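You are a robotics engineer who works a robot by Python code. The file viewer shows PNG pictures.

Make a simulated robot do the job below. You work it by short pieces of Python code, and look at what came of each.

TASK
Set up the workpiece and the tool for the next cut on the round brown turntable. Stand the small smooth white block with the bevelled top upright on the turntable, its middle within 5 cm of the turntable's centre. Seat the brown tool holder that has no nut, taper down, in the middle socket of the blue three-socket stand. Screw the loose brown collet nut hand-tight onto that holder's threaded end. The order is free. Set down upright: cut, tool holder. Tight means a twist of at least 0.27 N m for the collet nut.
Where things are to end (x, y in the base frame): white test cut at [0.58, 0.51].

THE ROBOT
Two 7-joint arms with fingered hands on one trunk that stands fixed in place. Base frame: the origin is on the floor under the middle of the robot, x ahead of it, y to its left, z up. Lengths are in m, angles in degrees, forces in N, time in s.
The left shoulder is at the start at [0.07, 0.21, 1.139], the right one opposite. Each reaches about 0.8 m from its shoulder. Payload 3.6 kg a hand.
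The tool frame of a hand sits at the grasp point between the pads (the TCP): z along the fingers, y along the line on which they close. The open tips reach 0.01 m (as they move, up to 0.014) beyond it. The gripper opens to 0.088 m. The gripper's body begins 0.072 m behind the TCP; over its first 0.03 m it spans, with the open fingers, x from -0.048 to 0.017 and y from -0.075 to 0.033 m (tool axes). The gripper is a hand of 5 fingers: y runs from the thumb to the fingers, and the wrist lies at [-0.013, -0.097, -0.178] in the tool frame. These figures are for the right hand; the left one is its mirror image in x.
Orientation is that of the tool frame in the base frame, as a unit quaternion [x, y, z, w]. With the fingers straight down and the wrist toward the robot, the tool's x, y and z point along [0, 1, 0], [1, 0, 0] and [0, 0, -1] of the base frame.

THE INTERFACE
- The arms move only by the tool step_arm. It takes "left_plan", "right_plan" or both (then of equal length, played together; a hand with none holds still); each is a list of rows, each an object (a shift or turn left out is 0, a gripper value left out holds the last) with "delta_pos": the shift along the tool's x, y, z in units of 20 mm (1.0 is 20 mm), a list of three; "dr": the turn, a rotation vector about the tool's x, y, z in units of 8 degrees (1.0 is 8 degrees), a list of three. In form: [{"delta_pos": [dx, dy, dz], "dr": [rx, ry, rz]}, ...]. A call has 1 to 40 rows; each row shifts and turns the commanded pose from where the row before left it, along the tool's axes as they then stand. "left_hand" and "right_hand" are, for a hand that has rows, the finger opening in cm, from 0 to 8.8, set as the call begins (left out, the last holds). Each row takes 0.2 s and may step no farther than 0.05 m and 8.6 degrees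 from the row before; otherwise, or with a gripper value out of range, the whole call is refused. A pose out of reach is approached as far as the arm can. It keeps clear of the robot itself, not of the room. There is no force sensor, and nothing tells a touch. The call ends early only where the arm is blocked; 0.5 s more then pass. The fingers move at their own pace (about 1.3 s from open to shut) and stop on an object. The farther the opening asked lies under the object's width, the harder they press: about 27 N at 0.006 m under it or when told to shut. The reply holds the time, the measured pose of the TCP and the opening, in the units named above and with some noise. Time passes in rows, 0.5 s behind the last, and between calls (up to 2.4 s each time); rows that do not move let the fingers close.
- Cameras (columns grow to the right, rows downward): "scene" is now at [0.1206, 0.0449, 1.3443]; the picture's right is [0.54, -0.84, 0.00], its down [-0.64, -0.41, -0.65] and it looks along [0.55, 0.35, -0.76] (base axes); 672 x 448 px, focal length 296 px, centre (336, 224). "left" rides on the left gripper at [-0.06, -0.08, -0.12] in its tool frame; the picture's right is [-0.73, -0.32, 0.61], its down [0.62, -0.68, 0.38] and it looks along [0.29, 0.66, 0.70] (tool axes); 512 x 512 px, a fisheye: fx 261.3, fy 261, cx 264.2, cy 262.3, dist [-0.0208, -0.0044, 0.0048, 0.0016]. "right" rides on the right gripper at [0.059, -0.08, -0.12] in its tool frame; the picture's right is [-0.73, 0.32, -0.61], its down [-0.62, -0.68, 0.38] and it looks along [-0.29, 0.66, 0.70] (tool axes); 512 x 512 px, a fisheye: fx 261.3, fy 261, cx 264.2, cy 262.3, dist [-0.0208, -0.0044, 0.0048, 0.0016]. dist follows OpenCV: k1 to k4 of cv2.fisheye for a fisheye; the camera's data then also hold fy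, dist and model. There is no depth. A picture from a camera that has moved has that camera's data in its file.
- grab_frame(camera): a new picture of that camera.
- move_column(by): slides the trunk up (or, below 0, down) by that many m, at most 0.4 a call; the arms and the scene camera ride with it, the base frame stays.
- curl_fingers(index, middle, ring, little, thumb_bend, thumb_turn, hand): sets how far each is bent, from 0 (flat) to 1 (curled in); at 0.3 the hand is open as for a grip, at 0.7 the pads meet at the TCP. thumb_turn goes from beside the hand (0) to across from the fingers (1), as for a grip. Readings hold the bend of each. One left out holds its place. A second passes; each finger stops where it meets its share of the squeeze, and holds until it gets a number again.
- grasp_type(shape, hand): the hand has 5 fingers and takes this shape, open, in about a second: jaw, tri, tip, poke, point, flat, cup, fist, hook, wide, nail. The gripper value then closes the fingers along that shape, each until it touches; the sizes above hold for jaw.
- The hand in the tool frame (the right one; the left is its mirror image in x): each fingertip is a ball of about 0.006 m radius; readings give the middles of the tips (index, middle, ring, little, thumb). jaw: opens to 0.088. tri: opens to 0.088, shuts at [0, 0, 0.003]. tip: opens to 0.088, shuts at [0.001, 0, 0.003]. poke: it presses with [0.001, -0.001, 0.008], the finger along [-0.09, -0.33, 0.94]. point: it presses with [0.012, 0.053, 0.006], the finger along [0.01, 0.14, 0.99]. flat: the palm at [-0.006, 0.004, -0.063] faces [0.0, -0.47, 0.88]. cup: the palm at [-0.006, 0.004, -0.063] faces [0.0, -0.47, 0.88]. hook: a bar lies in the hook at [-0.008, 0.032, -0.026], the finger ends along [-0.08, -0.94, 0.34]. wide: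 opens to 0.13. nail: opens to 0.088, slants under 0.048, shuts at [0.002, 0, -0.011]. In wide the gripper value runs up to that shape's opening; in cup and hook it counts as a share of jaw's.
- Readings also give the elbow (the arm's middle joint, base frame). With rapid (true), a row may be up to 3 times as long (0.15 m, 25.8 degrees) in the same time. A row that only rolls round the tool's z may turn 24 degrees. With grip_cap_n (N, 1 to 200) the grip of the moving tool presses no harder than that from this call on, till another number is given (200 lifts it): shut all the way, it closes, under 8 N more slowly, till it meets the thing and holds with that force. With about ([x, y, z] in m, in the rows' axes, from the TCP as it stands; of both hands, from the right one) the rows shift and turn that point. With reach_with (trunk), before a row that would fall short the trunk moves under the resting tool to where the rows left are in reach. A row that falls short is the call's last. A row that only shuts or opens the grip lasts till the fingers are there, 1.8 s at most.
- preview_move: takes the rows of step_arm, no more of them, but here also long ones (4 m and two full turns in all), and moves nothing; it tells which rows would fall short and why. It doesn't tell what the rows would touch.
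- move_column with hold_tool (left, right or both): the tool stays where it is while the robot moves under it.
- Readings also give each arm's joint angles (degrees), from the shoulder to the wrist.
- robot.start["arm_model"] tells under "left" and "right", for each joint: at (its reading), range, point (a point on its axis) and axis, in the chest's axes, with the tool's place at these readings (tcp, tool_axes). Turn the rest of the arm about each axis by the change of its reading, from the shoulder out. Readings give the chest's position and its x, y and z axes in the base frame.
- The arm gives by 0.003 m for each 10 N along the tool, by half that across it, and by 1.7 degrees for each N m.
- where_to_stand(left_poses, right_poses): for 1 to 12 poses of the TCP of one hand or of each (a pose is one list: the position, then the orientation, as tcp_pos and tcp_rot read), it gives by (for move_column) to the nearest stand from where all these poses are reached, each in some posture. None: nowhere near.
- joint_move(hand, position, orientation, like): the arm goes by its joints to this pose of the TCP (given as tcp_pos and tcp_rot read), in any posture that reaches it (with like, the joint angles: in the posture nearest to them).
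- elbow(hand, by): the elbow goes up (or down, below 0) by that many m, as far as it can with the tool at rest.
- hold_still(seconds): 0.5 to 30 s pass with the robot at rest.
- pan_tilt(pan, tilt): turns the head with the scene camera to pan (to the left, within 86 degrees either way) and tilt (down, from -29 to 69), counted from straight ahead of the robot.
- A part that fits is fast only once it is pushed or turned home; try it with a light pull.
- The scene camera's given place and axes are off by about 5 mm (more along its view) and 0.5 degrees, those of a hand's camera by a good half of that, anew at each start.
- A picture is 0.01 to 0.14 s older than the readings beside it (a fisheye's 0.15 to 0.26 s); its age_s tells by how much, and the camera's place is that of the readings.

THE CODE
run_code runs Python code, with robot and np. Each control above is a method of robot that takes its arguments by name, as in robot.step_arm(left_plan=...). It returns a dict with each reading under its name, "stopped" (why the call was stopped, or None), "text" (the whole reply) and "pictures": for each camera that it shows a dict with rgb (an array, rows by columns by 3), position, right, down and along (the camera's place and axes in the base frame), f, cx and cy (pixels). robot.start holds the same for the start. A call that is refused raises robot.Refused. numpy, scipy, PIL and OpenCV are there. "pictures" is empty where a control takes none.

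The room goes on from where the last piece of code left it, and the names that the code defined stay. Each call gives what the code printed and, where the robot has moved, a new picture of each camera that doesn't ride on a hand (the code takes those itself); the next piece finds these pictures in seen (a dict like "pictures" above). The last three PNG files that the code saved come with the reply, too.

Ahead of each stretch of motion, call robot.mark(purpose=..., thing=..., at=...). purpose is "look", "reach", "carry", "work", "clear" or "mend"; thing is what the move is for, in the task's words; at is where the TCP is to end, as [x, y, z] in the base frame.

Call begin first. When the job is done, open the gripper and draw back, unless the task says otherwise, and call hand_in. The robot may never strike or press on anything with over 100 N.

Request:
begin()

```text
The code runs in /workdir/runs/start0.
t: 0.0
left_tcp_pos: [0.3883, 0.4094, 1.1725]
left_tcp_rot: [0.707, 0.707, -0.001, 0.0]
left_grip_width: 0.0876
left_shape: jaw
left_bend: [0.3, 0.3, 0.3, 0.3, 0.3, 0.97]
left_fingertips: [[-0.0047, 0.0489, 0.001], [0.0087, 0.0495, 0.0024], [0.0232, 0.0496, -0.0002], [0.0357, 0.0483, -0.0161], [0.0005, -0.0494, 0.0011]]
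left_joint angles: [39.0, 105.7, -5.7, 115.1, 102.7, -80.1, 22.9]
left_elbow: [0.0442, 0.5061, 1.2208]
right_tcp_pos: [0.5383, 0.0057, 1.1001]
right_tcp_rot: [0.707, 0.707, 0.0, 0.0]
right_grip_width: 0.0877
right_shape: jaw
right_bend: [0.3, 0.3, 0.3, 0.3, 0.3, 0.97]
right_fingertips: [[0.0053, 0.0491, 0.0016], [-0.0089, 0.0504, 0.0036], [-0.0237, 0.0495, 0.0003], [-0.0361, 0.0482, -0.0154], [0.0005, -0.0496, 0.0006]]
right_joint angles: [116.4, 19.3, -96.9, 96.4, 78.7, -80.9, 78.6]
right_elbow: [0.3397, -0.282, 1.27]
trunk travel left (down, up): [-0.675, 0.265]
chest position: [0.0025, 0.0008, 1.1397]
chest axes: [[1.0, 0.0004, -0.0022], [-0.0004, 1.0, -0.0014], [0.0022, 0.0014, 1.0]]
head pan, tilt: [32.4, 49.1]
at 0 s; pictures: scene
```

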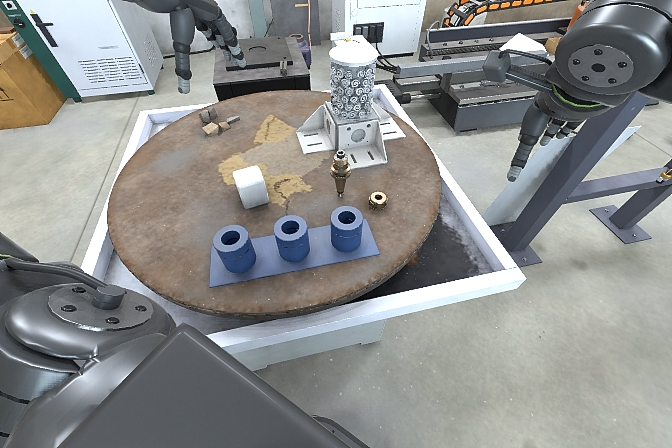

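```python
import numpy as np, cv2
from PIL import Image
print(robot.start.keys())
print(robot.start['arm_model'])
P0={}
for c in ['scene','left','right']:
    r=robot.grab_frame(camera=c)
    p=r['pictures'][c]
    P0[c]=p
    print(c,{k:v for k,v in p.items() if k!='rgb'})
    Image.fromarray(p['rgb']).save(f'{c}0.png')
im=Image.fromarray(P0['scene']['rgb']).crop((180,90,440,300)).resize((1300,1050),Image.BICUBIC); im.save('scene0.png')
print(r['text'])
```

```text
dict_keys(['stopped', 'text', 't', 'left_tcp_pos', 'left_tcp_rot', 'left_grip_width', 'left_shape', 'left_bend', 'left_fingertips', 'left_joint angles', 'left_elbow', 'right_tcp_pos', 'right_tcp_rot', 'right_grip_width', 'right_shape', 'right_bend', 'right_fingertips', 'right_joint angles', 'right_elbow', 'trunk travel left (down, up)', 'chest position', 'chest axes', 'head pan, tilt', 'pictures', 'arm_model'])
{'left': {'at': [38.95, 105.67, -5.73, 115.06, 102.73, -80.13, 22.91], 'range': [[-66.0, 170.0], [-23.0, 147.0], [-147.0, 147.0], [2.0, 144.0], [-164.0, 164.0], [-81.0, 81.0], [-172.0, 172.0]], 'point': [[0.0675, 0.1407, 0.0005], [0.0675, 0.2087, 0.0006], [0.0519, 0.2972, 0.02], [0.0396, 0.5047, 0.0814], [0.1224, 0.4946, 0.1321], [0.2861, 0.4186, 0.2135], [0.3194, 0.4187, 0.1697]], 'axis': [[0.0, -1.0, -0.0014], [0.7763, -0.0009, 0.6304], [0.1702, -0.9626, -0.211], [0.5264, 0.2698, -0.8063], [-0.8267, 0.384, -0.4112], [-0.3098, -0.9208, -0.2372], [-0.6045, -0.0018, 0.7966]], 'slides': [False, False, False, False, False, False, False], 'tcp': [0.3836, 0.4064, 0.036], 'tool_axes': [[-0.0004, 1.0, 0.002], [1.0, 0.0004, 0.0033], [0.0033, 0.002, -1.0]]}, 'right': {'at': [116.37, 19.3, -96.89, 96.38, 78.68, -80.87, 78.58], 'range': [[-66.0, 170.0], [-23.0, 147.0], [-147.0, 147.0], [2.0, 144.0], [-164.0, 164.0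], [-81.0, 81.0], [-172.0, 172.0]], 'point': [[0.0675, -0.144, 0.0001], [0.0675, -0.2119, 0.0], [0.1453, -0.2424, 0.0387], [0.3368, -0.2862, 0.1302], [0.3857, -0.2026, 0.1419], [0.4355, -0.0109, 0.1406], [0.4687, -0.0108, 0.0967]], 'axis': [[0.0, -1.0, -0.0014], [0.4461, 0.0013, -0.895], [0.8447, -0.3311, 0.4205], [-0.4074, 0.1119, 0.9064], [0.2512, 0.9679, -0.0066], [0.781, -0.1987, 0.5921], [0.6044, 0.0017, -0.7967]], 'slides': [False, False, False, False, False, False, False], 'tcp': [0.5329, 0.0021, -0.0369], 'tool_axes': [[-0.0005, 1.0, 0.0018], [1.0, 0.0005, 0.0033], [0.0033, 0.0018, -1.0]]}}
scene {'position': array([0.1206, 0.0449, 1.3443]), 'right': array([ 5.358e-01, -8.444e-01,  1.000e-04]), 'down': array([-0.6396, -0.4059, -0.6528]), 'along': array([ 0.5512,  0.3497, -0.7575]), 'f': 295.6, 'cx': 336.0, 'cy': 224.0, 'age_s': 0.029}
left {'position': array([0.3092, 0.3519, 1.292 ]), 'right': array([-0.3226, -0.7273, -0.6058]), 'down': array([-0.6818,  0.6225, -0.3842]), 'along': array([ 0.6565,  0.289 , -0.6967]), 'f': 261.3, 'cx': 264.2, 'cy': 262.3, 'fy': 261.0, 'dist': array([-0.0208, -0.0044,  0.0048,  0.0016]), 'model': 'fisheye', 'age_s': 0.181}
right {'position': array([0.4572, 0.0636, 1.2199]), 'right': array([ 0.3253, -0.7246,  0.6076]), 'down': array([-0.681 , -0.6252, -0.3811]), 'along': array([ 0.656 , -0.2898, -0.6969]), 'f': 261.3, 'cx': 264.2, 'cy': 262.3, 'fy': 261.0, 'dist': array([-0.0208, -0.0044,  0.0048,  0.0016]), 'model': 'fisheye', 'age_s': 0.218}
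taken
at 0 s; pictures: left0.png, right0.png, scene0.png
```

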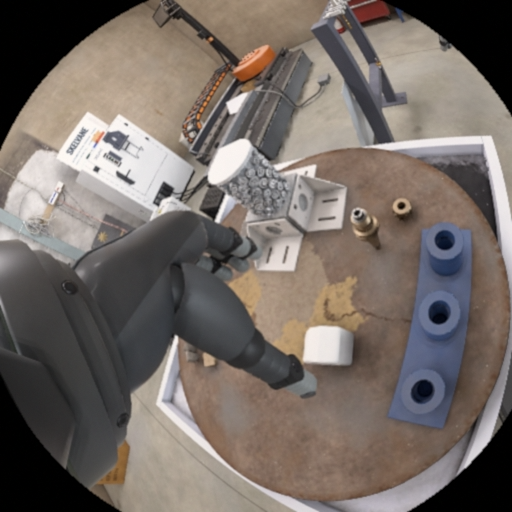

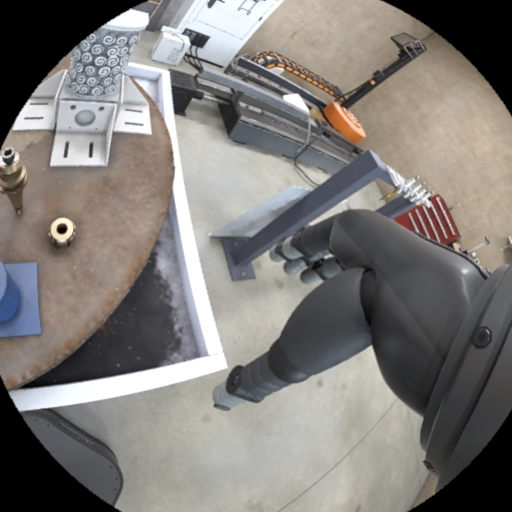

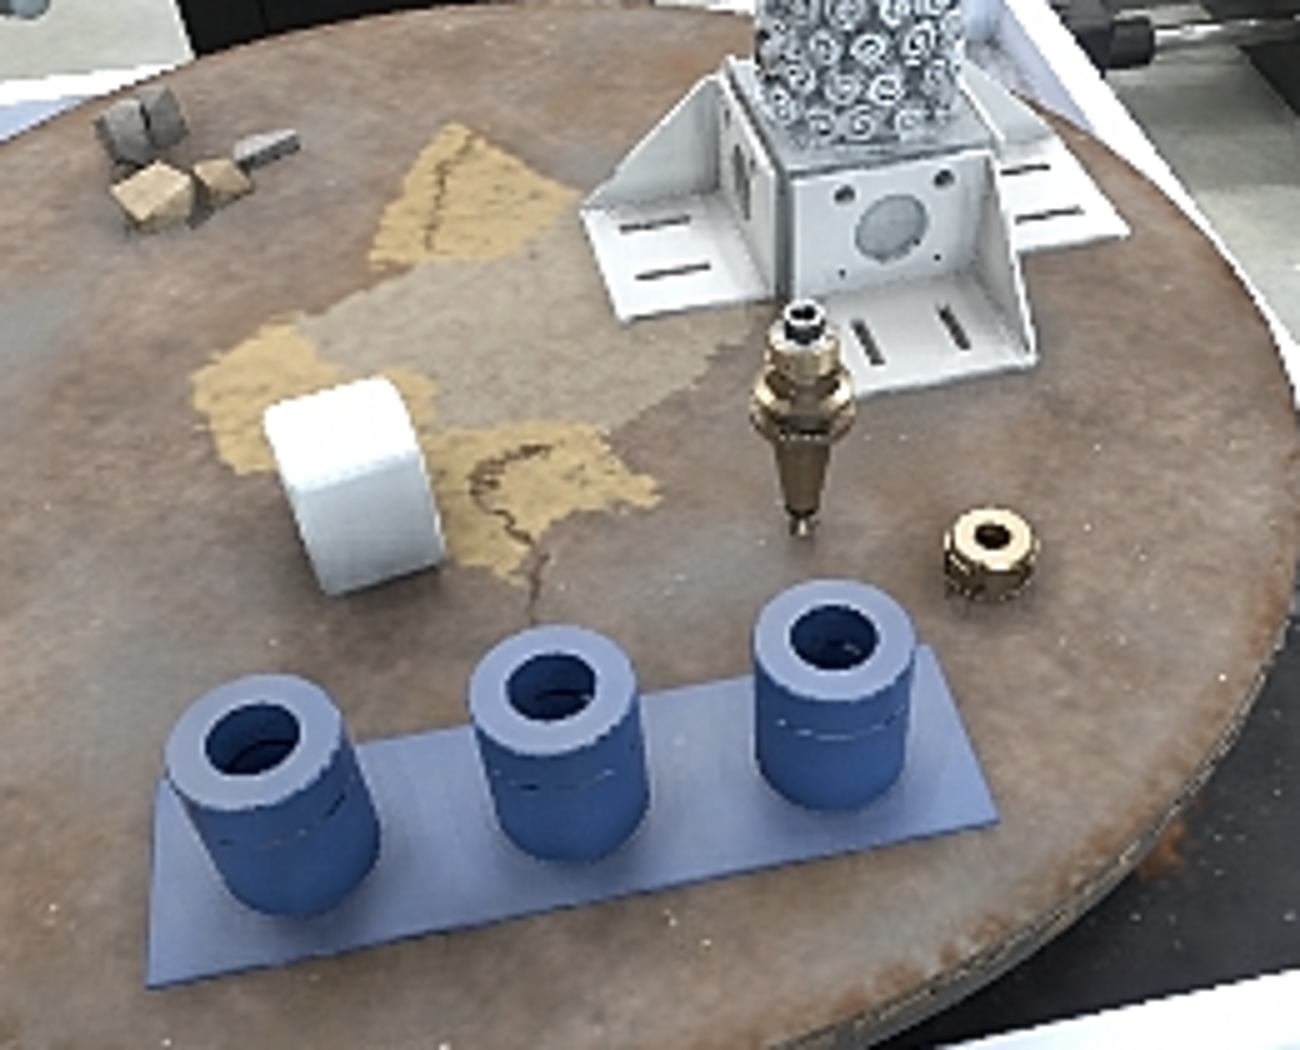

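```python
from scipy.spatial.transform import Rotation as Rot
from scipy.optimize import least_squares
from PIL import ImageDraw
def Rc(p): return np.stack([p['right'],p['down'],p['along']],1)
def ray(p,u,v):
    if p.get('model')=='fisheye':
        x=(u-p['cx'])/p['f']; y=(v-p['cy'])/p['fy']; td=np.hypot(x,y); k=p['dist']; th=td
        for _ in range(20): th=td/(1+k[0]*th**2+k[1]*th**4+k[2]*th**6+k[3]*th**8)
        d=np.array([x/td*np.sin(th),y/td*np.sin(th),np.cos(th)])
    else:
        d=np.array([(u-p['cx'])/p['f'],(v-p['cy'])/p['f'],1.])
    d=Rc(p)@d
    return d/np.linalg.norm(d)
def proj(p,X):
    X=np.atleast_2d(X); c=(X-p['position'])@Rc(p)
    if p.get('model')=='fisheye':
        r=np.hypot(c[:,0],c[:,1]); th=np.arctan2(r,c[:,2]); k=p['dist']
        td=th*(1+k[0]*th**2+k[1]*th**4+k[2]*th**6+k[3]*th**8)
        return np.stack([p['cx']+p['f']*td*c[:,0]/r,p['cy']+p['fy']*td*c[:,1]/r],1)
    return np.stack([p['cx']+p['f']*c[:,0]/c[:,2],p['cy']+p['f']*c[:,1]/c[:,2]],1)
def onz(p,u,v,z):
    d=ray(p,u,v); return p['position']+d*(z-p['position'][2])/d[2]
def tri(obs):
    A=np.zeros((3,3));b=np.zeros(3)
    for p,u,v in obs:
        d=ray(p,u,v);M=np.eye(3)-np.outer(d,d);A+=M;b+=M@p['position']
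    X=np.linalg.solve(A,b)
    return X,[np.round(proj(p,X)[0]-[u,v],1) for p,u,v in obs]
def crop(p,box,name,s=None,pts=None,lines=None,grid=10):
    x0,y0,x1,y1=box
    if s is None: s=int(1100/max(x1-x0,y1-y0))
    im=Image.fromarray(p['rgb']).crop(box).resize(((x1-x0)*s,(y1-y0)*s),Image.BICUBIC)
    d=ImageDraw.Draw(im)
    f=lambda u,v:((u-x0+.5)*s,(v-y0+.5)*s)
    if grid:
        for u in range((x0//grid+1)*grid,x1,grid):
            a=f(u,y0)[0]; d.line([a,0,a,8],fill=(255,0,0)); d.text((a-8,9),str(u),fill=(255,0,0))
        for v in range((y0//grid+1)*grid,y1,grid):
            a=f(x0,v)[1]; d.line([0,a,8,a],fill=(255,0,0)); d.text((10,a-5),str(v),fill=(255,0,0))
    if pts is not None:
        for u,v in proj(p,np.array(pts)):
            a,b=f(u,v); d.ellipse([a-2,b-2,a+2,b+2],fill=(255,0,0))
    if lines is not None:
        for L in lines:
            d.line([f(u,v) for u,v in proj(p,np.array(L))],fill=(0,255,0),width=1)
    if name: im.save(name)
    return im
np.set_printoptions(precision=4,suppress=True,linewidth=150)
crop(P0['left'],(290,180,490,440),'a.png',s=5)
crop(P0['right'],(0,130,110,350),'b.png',s=6)
crop(P0['scene'],(310,135,400,235),'c.png',s=12)
```

```text
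at 0 s; pictures: a.png, b.png, c.png
```

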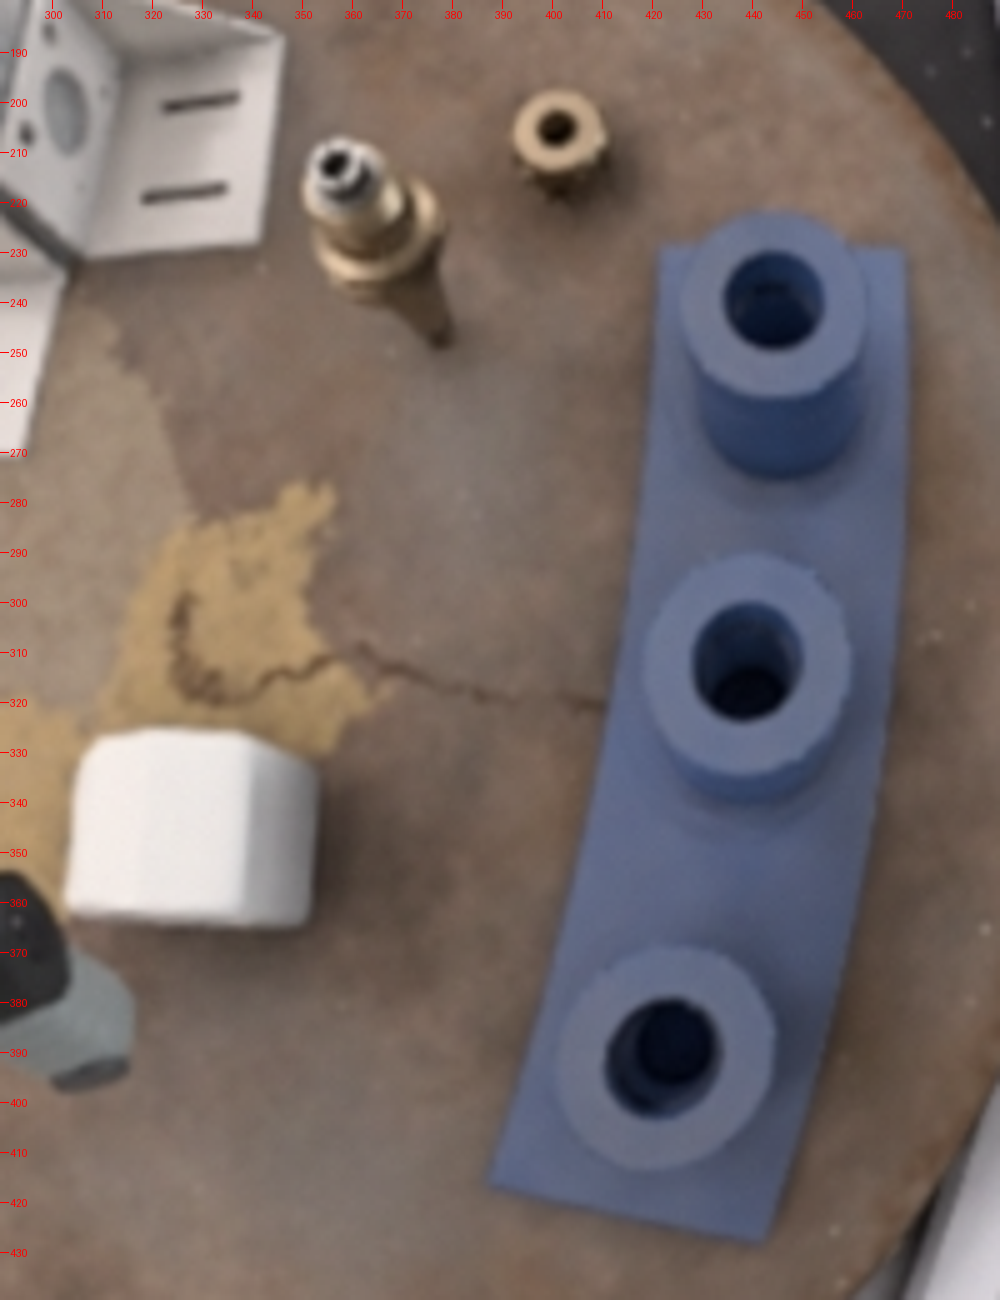

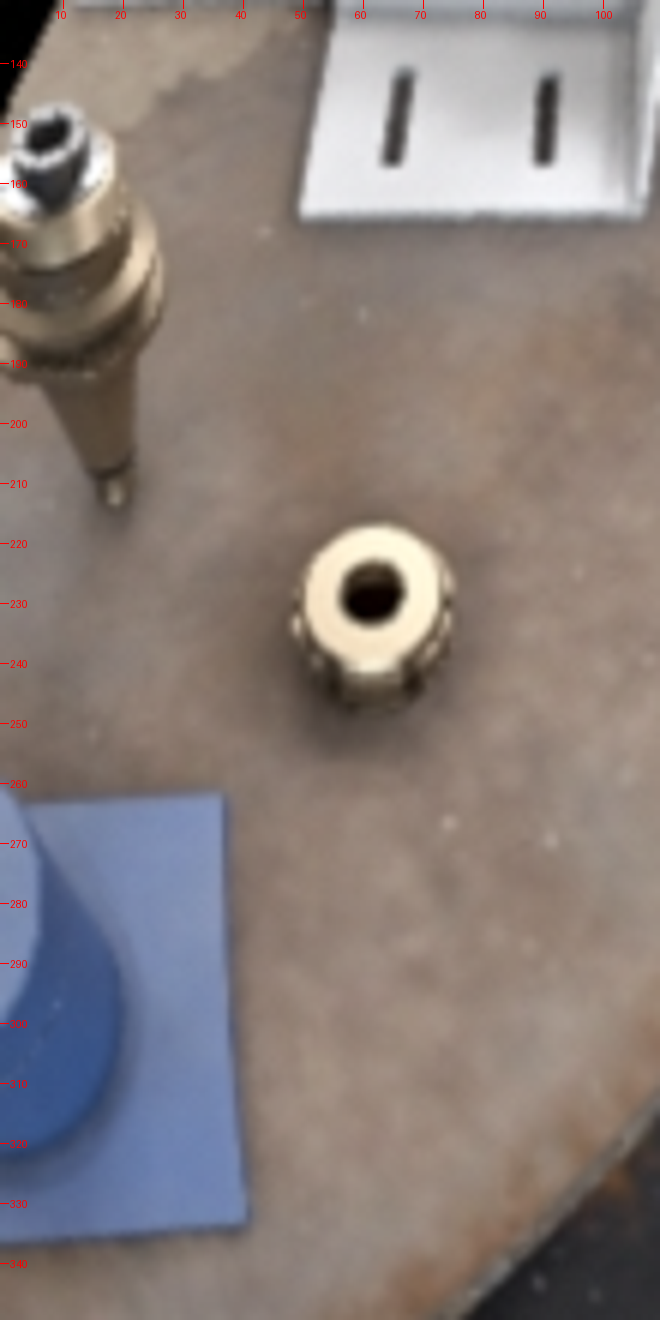

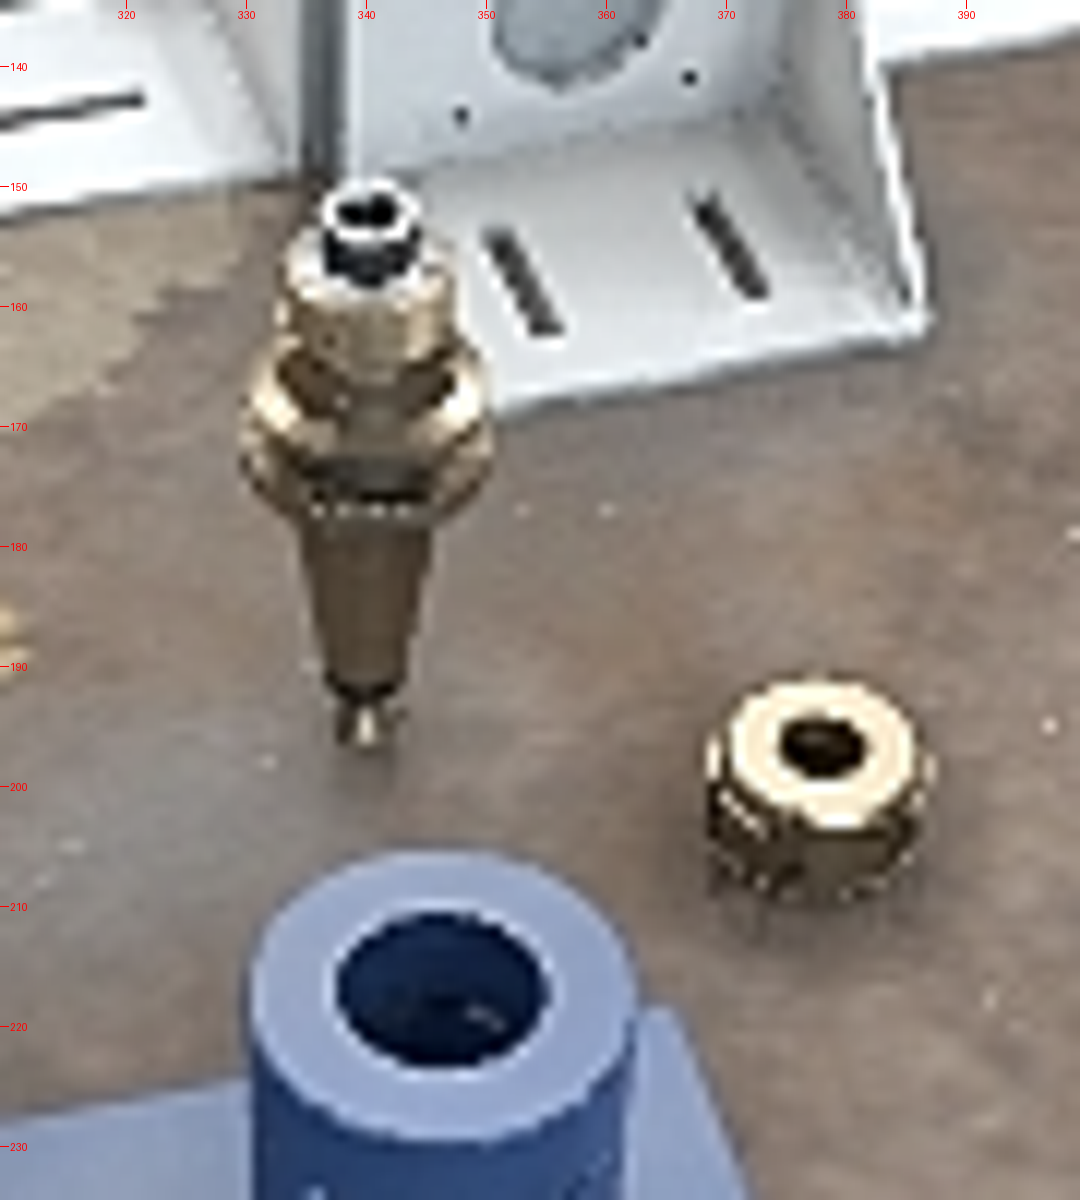

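```python
S,L,R=P0['scene'],P0['left'],P0['right']
feats={
'nut_top':[(S,378.1,196.7),(L,400.9,205.2),(R,61.5,228.2)],
'hold_top':[(S,340.2,152.2),(L,356.5,212.3),(R,7.5,151.3)],
'hold_bot':[(S,339.7,195.5),(L,377.6,247.5),(R,18.5,212)],
'sockR':[(S,346.3,217),(L,444.3,239.6)],
'sockM':[(S,180+551/5-.5,90+686/5-.5),(L,439.1,311.6)],
'sockL':[(S,180+252/5-.5,90+738/5-.5),(L,422.2,391)],
'plateFR':[(S,364.5,218.5),(L,421.5,229),(R,37,261.7)],
'plateNR':[(S,180+998/5-.5,90+820/5-.5),(L,470.3,229.3),(R,41,333)],
'plateNL':[(S,180+147/5-.5,90+987/5-.5),(L,442.7,428)],
'plateFL':[(S,180+158/5-.5,90+783/5-.5),(L,387,416.5)],
'brk':[(S,386.7,161.8),(L,346.5,187),(R,106.5,165.5)],
'slot1':[(S,353,158),(L,326.3,218.3),(R,65.7,149)],
'slot2':[(S,370.3,155),(L,329.7,199.8),(R,90.5,149.5)],
}
for k,o in feats.items():
    print(k,*tri(o))
crop(S,(220,155,290,220),'a.png',s=15)
crop(L,(290,310,365,380),'b.png',s=14)
```

```text
nut_top [0.584  0.2219 0.872 ] [array([1.2, 1.1]), array([1. , 0.6]), array([-0.7, -3.5])]
hold_top [0.5591 0.3108 0.9755] [array([0.8, 0.8]), array([0.8, 1. ]), array([ 0.1, -2.8])]
hold_bot [0.559  0.31   0.8498] [array([0.9, 1.3]), array([1.5, 0.8]), array([-0.2, -4.3])]
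sockR [0.452  0.2307 0.9257] [array([ 0.5, -0.4]), array([0.2, 0.8])]
sockM [0.3754 0.3067 0.9255] [array([ 0.8, -0.5]), array([0.2, 1.2])]
sockL [0.2992 0.3834 0.9235] [array([ 1.1, -0.3]), array([-0.1,  1.5])]
plateFR [0.5269 0.2225 0.8509] [array([1.8, 1.1]), array([1.1, 1. ]), array([-1.4, -3.8])]
plateNR [0.458  0.152  0.8523] [array([1.7, 1.2]), array([1.6, 0.5]), array([-1.9, -4.7])]
plateNL [0.2235 0.3886 0.8509] [array([ 0.9, -0.2]), array([-0.1,  0.9])]
plateFL [0.292  0.4587 0.8494] [array([ 0.9, -0.2]), array([-0.1,  1. ])]
brk [0.7323 0.2691 0.8543] [array([1.3, 1.2]), array([0.2, 0.3]), array([-0.8, -2.4])]
slot1 [0.6977 0.3535 0.8551] [array([1. , 1.1]), array([0.4, 0.6]), array([-0.3, -2.4])]
slot2 [0.7337 0.3194 0.8559] [array([1.2, 1.1]), array([0.3, 0.6]), array([-0.5, -2.4])]
at 0 s; pictures: a.png, b.png
```

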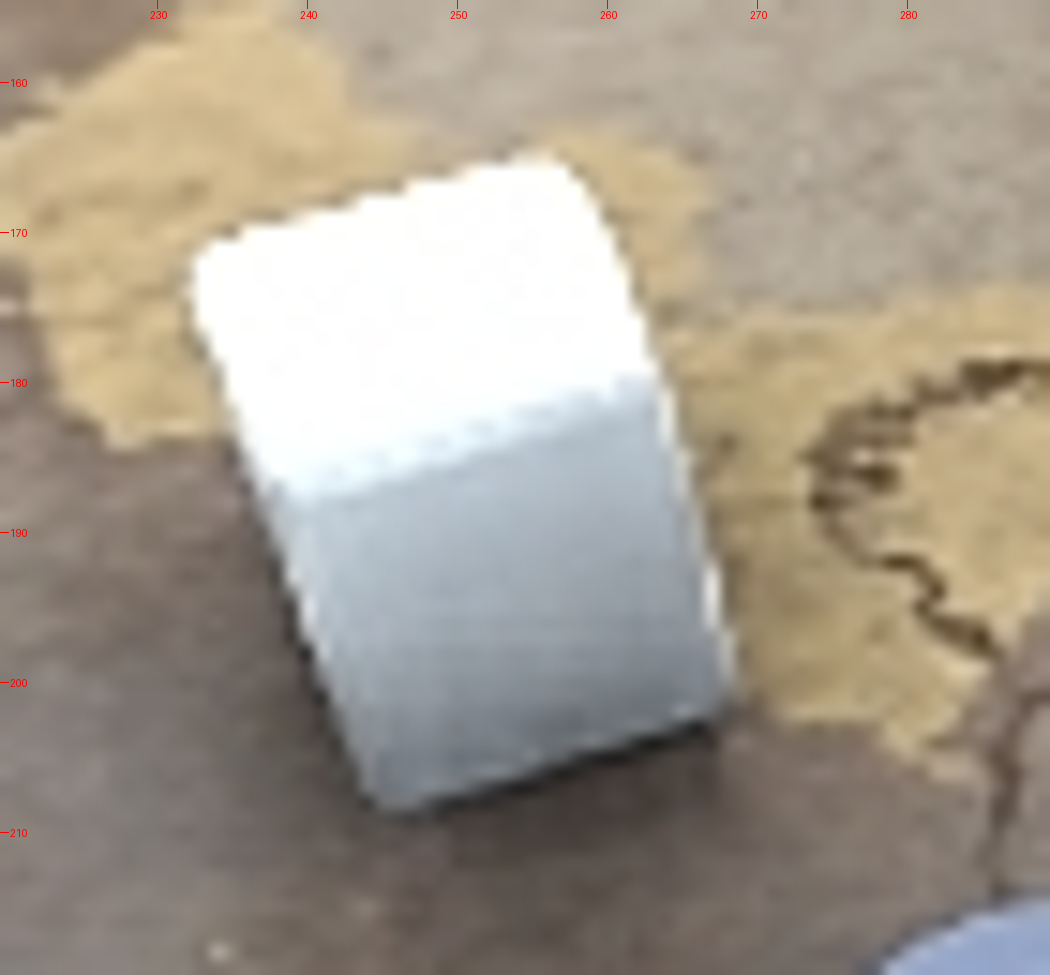

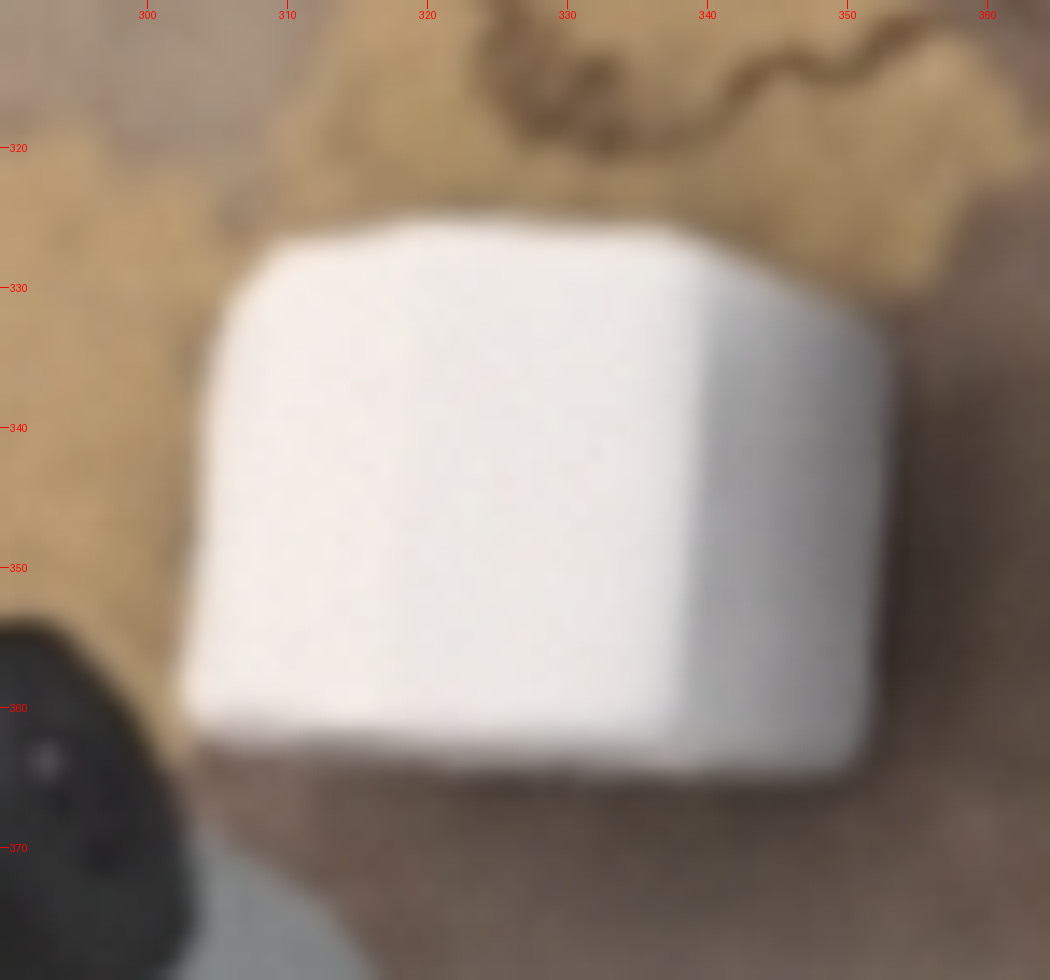

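```python
feats.update({
'bFLb':[(S,244.3,208.7),(L,350.8,365)],
'bFRb':[(S,268.7,202),(L,353.3,333)],
'bFLt':[(S,237.5,187),(L,338,364)],
'bFRt':[(S,263.5,180),(L,340,327.5)],
'bBLt':[(S,231.5,171.5),(L,302,362.5)],
'bBRt':[(S,257.5,164),(L,305.5,327)],
})
def adj(p,e):
    q=dict(p); R0=Rc(p); R1=R0@Rot.from_rotvec(e[3:]).as_matrix()
    q['position']=p['position']+R0@e[:3]; q['right'],q['down'],q['along']=R1.T
    return q
names=list(feats)
cams=[S,L,R]
sig=np.array([[.004,.004,.006]+[np.radians(.4)]*3,[.002,.002,.003]+[np.radians(.3)]*3,[.002,.002,.003]+[np.radians(.3)]*3])
def res(x):
    E=x[:18].reshape(3,6); X=x[18:].reshape(-1,3)
    cc=[adj(c,e) for c,e in zip(cams,E)]
    r=list((E/sig).ravel())
    for n,Xi in zip(names,X):
        for p,u,v in feats[n]:
            i=[id(c) for c in cams].index(id(p))
            r+=list((proj(cc[i],Xi)[0]-[u,v])/(1. if n[0]=='b' else .5))
    return np.array(r)
x0=np.concatenate([np.zeros(18)]+[tri(feats[n])[0] for n in names])
s=least_squares(res,x0)
E0=s.x[:18].reshape(3,6); print(E0[:,:3]*1000,np.degrees(E0[:,3:]),s.cost)
F={n:X for n,X in zip(names,s.x[18:].reshape(-1,3))}
for n in F: print(n,F[n])
Sa,La,Ra=[adj(c,e) for c,e in zip(cams,E0)]
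circ=lambda c,r,n=60:[np.array(c)+r*np.array([np.cos(a),np.sin(a),0]) for a in np.linspace(0,2*np.pi,n)]
crop(Sa,(90,70,460,340),'a.png',s=3,lines=[circ([.58,.51,.85],.4),circ([.58,.51,.85],.05)],grid=20)
crop(La,(160,130,512,512),'b.png',s=3,lines=[circ([.58,.51,.85],.4),circ([.58,.51,.85],.05)],grid=20)
```

```text
[[ 2.5638  0.3733 -4.2792]
 [ 0.9083  0.1454 -3.1961]
 [-1.2417 -1.7064  1.869 ]] [[-0.2599  0.2438 -0.1032]
 [ 0.1103  0.2286 -0.0024]
 [ 0.1236 -0.0686  0.3008]] 8.235913499572163
nut_top [0.5834 0.2186 0.8738]
hold_top [0.5591 0.3074 0.9766]
hold_bot [0.5588 0.3067 0.8505]
sockR [0.4516 0.2256 0.9237]
sockM [0.3746 0.3025 0.9231]
sockL [0.2978 0.3801 0.9211]
plateFR [0.527  0.2193 0.8518]
plateNR [0.4581 0.1492 0.8524]
plateNL [0.2213 0.3853 0.8481]
plateFL [0.2906 0.456  0.8457]
brk [0.7305 0.2651 0.8568]
slot1 [0.6966 0.3494 0.8571]
slot2 [0.732  0.3152 0.8584]
bFLb [0.4044 0.4681 0.8515]
bFRb [0.4525 0.4364 0.8499]
bFLt [0.4022 0.466  0.9205]
bFRt [0.451  0.4365 0.9181]
bBLt [0.4386 0.5219 0.9129]
bBRt [0.4882 0.4878 0.9156]
at 0 s; pictures: a.png, b.png
```

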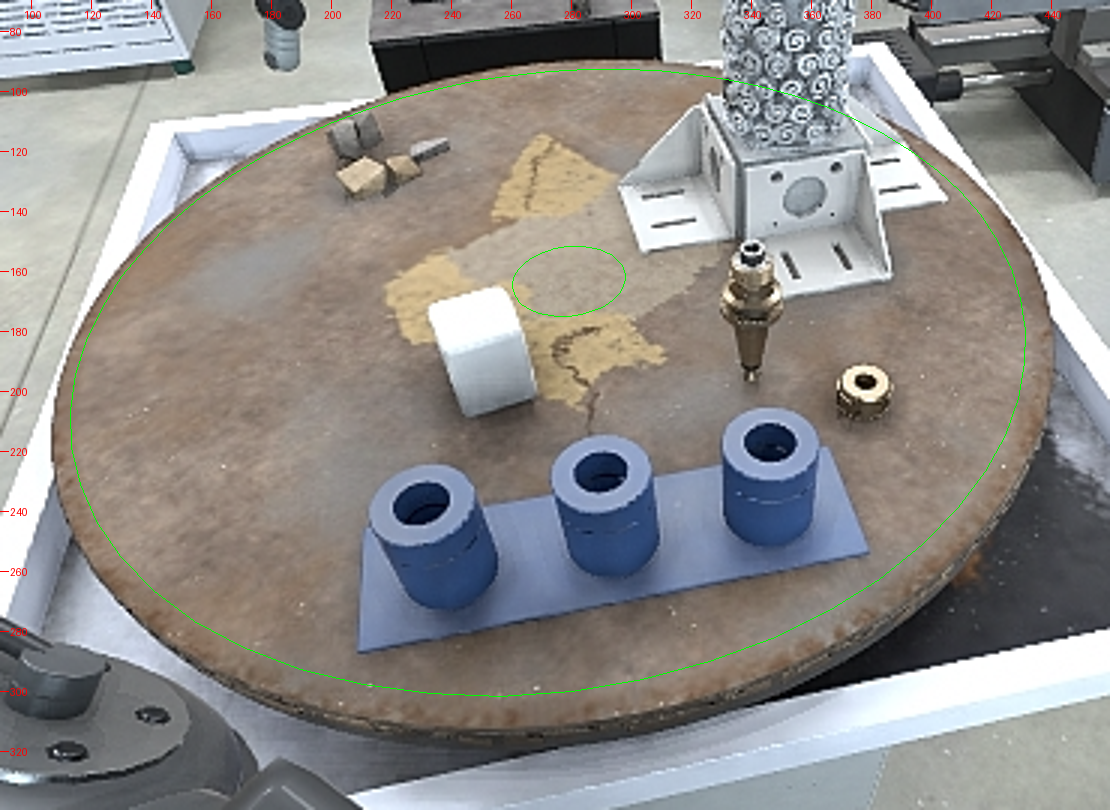

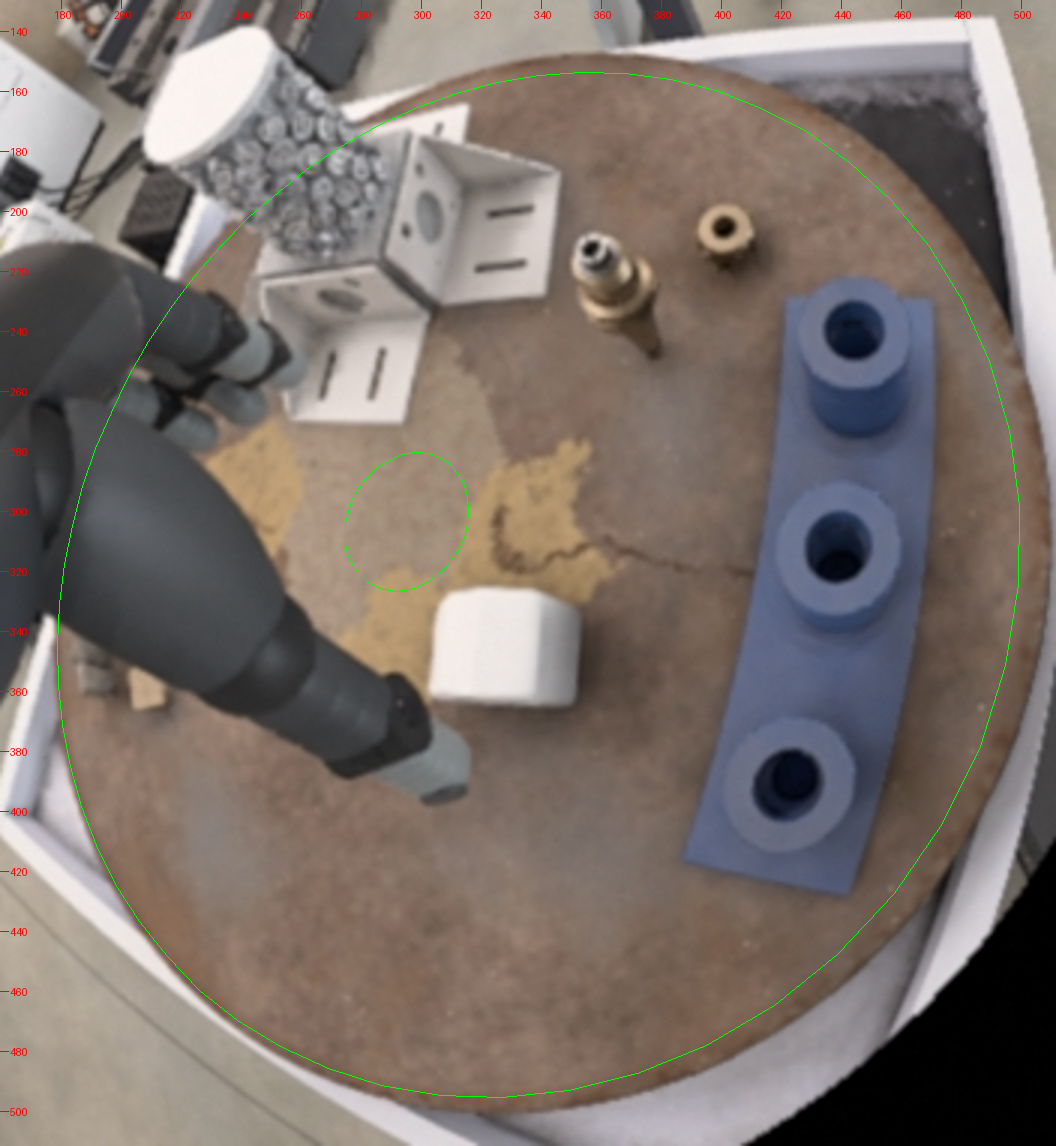

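```python
def avg(c,n=8):
    ps=[robot.grab_frame(camera=c)['pictures'][c] for _ in range(n)]
    q=dict(ps[-1]); q['rgbf']=np.mean([p['rgb'].astype(float) for p in ps],0); q['rgb']=q['rgbf'].round().astype(np.uint8)
    for k in ['position','right','down','along']: q[k]=np.mean([p[k] for p in ps],0)
    q['spread']=np.std([p['position'] for p in ps],0)
    return q
A0={c:avg(c) for c in ['scene','left','right']}
for c in A0: print(c,A0[c]['position'],A0[c]['along'],A0[c]['spread'])
AM=robot.start['arm_model']
def fk(h,q,chest=np.array([0.0025,0.0008,1.1397]),CA=np.array(robot.start['chest axes']).T,allp=False):
    m=AM[h]; Rr=np.eye(3); t=np.zeros(3); pts=[];axs=[]
    for i in range(7):
        a=np.array(m['axis'][i]);a/=np.linalg.norm(a);p=np.array(m['point'][i])
        pts.append(chest+CA@(Rr@p+t)); axs.append(CA@Rr@a)
        Ri=Rot.from_rotvec(a*np.radians(q[i]-m['at'][i])).as_matrix()
        t=Rr@(p-Ri@p)+t; Rr=Rr@Ri
    P=chest+CA@(Rr@np.array(m['tcp'])+t); RR=CA@Rr@np.array(m['tool_axes']).T
    if allp: return P,RR,np.array(pts),np.array(axs)
    return P,RR
for h in ['left','right']:
    print(fk(h,robot.start[h+'_joint angles'],allp=True))
def ik(h,P,RR,q0,chest=np.array([0.0025,0.0008,1.1397]),margin=3,it=80):
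    rg=np.array(AM[h]['range']); lo=rg[:,0]+margin; hi=rg[:,1]-margin
    q=np.clip(np.array(q0,float),lo,hi)
    for _ in range(it):
        p,r,pts,axs=fk(h,q,chest,allp=True)
        e=np.concatenate([P-p,0.2*Rot.from_matrix(RR@r.T).as_rotvec()])
        if np.linalg.norm(e)<2e-4: break
        J=np.concatenate([np.cross(axs,p-pts),0.2*axs],1).T
        w=np.ones(7)
        for k in range(3):
            Jw=J*w; dq=np.degrees(w*(Jw.T@np.linalg.solve(Jw@Jw.T+1e-4*np.eye(6),e)))
            bad=((q<=lo+1e-6)&(dq<0))|((q>=hi-1e-6)&(dq>0))
            if not bad.any(): break
            w[bad]=0
        dq*=min(1,15/np.abs(dq).max())
        q=np.clip(q+dq,lo,hi)
    return q,np.linalg.norm(e)
def Rdown(yaw):
    # tool y (thumb->fingers) points at azimuth yaw, z down
    a=np.radians(yaw); y=np.array([np.cos(a),np.sin(a),0]); z=np.array([0,0,-1.]); return np.stack([np.cross(y,z),y,z],1)
for h in ['left','right']:
    for P in [np.array([.375,.303,.985])]:
        for sgn in [1,-1]:
            q=robot.start[h+'_joint angles']
            for yaw in np.arange(0,181,15)*sgn:
                q,e=ik(h,P,Rdown(yaw),q)
                print(h,yaw,q.round(0),round(e,4),fk(h,q,allp=True)[2][3])
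                if e>0.02: break
crop(adj(A0['scene'],E0[0]),(310,135,400,235),'c.png',s=12)
crop(adj(A0['left'],E0[1]),(340,190,470,345),'a.png',s=8)
crop(adj(A0['right'],E0[2]),(0,135,90,260),'b.png',s=10)
```

```text
scene [0.1206 0.0449 1.3443] [ 0.5512  0.3497 -0.7575] [0. 0. 0.]
left [0.3092 0.3519 1.292 ] [ 0.6565  0.289  -0.6967] [0. 0. 0.]
right [0.4572 0.0636 1.2199] [ 0.656  -0.2898 -0.6969] [0. 0. 0.]
(array([0.386 , 0.4073, 1.1748]), array([[-0.0004,  1.    ,  0.003 ],
       [ 1.    ,  0.0004,  0.0018],
       [ 0.0018,  0.003 , -1.    ]]), array([[0.0699, 0.1415, 1.1399],
       [0.0699, 0.2095, 1.1399],
       [0.0543, 0.298 , 1.1592],
       [0.0419, 0.5056, 1.2204],
       [0.1248, 0.4955, 1.271 ],
       [0.2885, 0.4196, 1.3523],
       [0.3218, 0.4197, 1.3085]]), array([[ 0.0004, -1.    ,  0.    ],
       [ 0.7771,  0.0003,  0.6294],
       [ 0.1706, -0.9626, -0.2103],
       [ 0.5256,  0.2694, -0.807 ],
       [-0.8271,  0.3837, -0.4106],
       [-0.3097, -0.9209, -0.2368],
       [-0.6042, -0.0017,  0.7968]]))
(array([0.5352, 0.003 , 1.1017]), array([[-0.0005,  1.    ,  0.0011],
       [ 1.    ,  0.0006,  0.    ],
       [ 0.    ,  0.0011, -1.    ]]), array([[ 0.0701, -0.1432,  1.1399],
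       [ 0.0701, -0.2111,  1.1398],
       [ 0.148 , -0.2415,  1.1785],
       [ 0.3396, -0.2851,  1.2697],
       [ 0.3885, -0.2014,  1.2812],
       [ 0.4382, -0.0097,  1.2795],
       [ 0.4713, -0.0097,  1.2355]]), array([[ 0.0004, -1.    ,  0.    ],
       [ 0.4446,  0.0002, -0.8957],
       [ 0.8456, -0.3302,  0.4196],
       [-0.4059,  0.1132,  0.9069],
       [ 0.2506,  0.9681, -0.0087],
       [ 0.7824, -0.1972,  0.5908],
       [ 0.6026,  0.0003, -0.798 ]]))
left 0 [ 41.  97. -37. 141.  71. -65.  52.] 0.0144 [0.0733 0.516  1.1711]
left 15 [-17.  94.  23. 141.  67. -78.  70.] 0.022 [0.1052 0.5146 1.1646]
left 0 [ 41.  97. -37. 141.  71. -65.  52.] 0.0144 [0.0733 0.516  1.1711]
left -15 [ 41. 104. -40. 141.  78. -51.  35.] 0.0018 [0.051  0.512  1.1952]
left -30 [ 41. 105. -42. 137.  92. -46.   9.] 0.0 [0.0479 0.5113 1.1979]
left -45 [ 42. 102. -43. 131. 107. -49. -16.] 0.0 [0.0559 0.5137 1.1868]
left -60 [ 44.  97. -42. 126. 116. -57. -36.] 0.0 [0.072  0.5163 1.1686]
left -75 [ 45.  91. -41. 120. 120. -68. -51.] 0.0002 [0.0941 0.5166 1.1466]
left -90 [ 65.  86. -59. 115. 123. -78. -63.] 0.0002 [0.1194 0.5136 1.1331]
left -105 [ 136.   78. -138.  110.  134.  -78.  -82.] 0.0 [0.1428 0.5055 1.1847]
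left -120 [ 138.   70. -144.  109.  138.  -78.  -96.] 0.0143 [0.1677 0.4923 1.2134]
left -135 [ 136.   65. -144.  110.  137.  -78. -107.] 0.0333 [0.1876 0.4803 1.2279]
right 0 [104. -20. -96.  86.  67. -78. 108.] 0.06 [ 0.3411 -0.0788  1.2034]
right 0 [104. -20. -96.  86.  67. -78. 108.] 0.06 [ 0.3411 -0.0788  1.2034]
at 0 s; pictures: c.png, a.png, b.png
```

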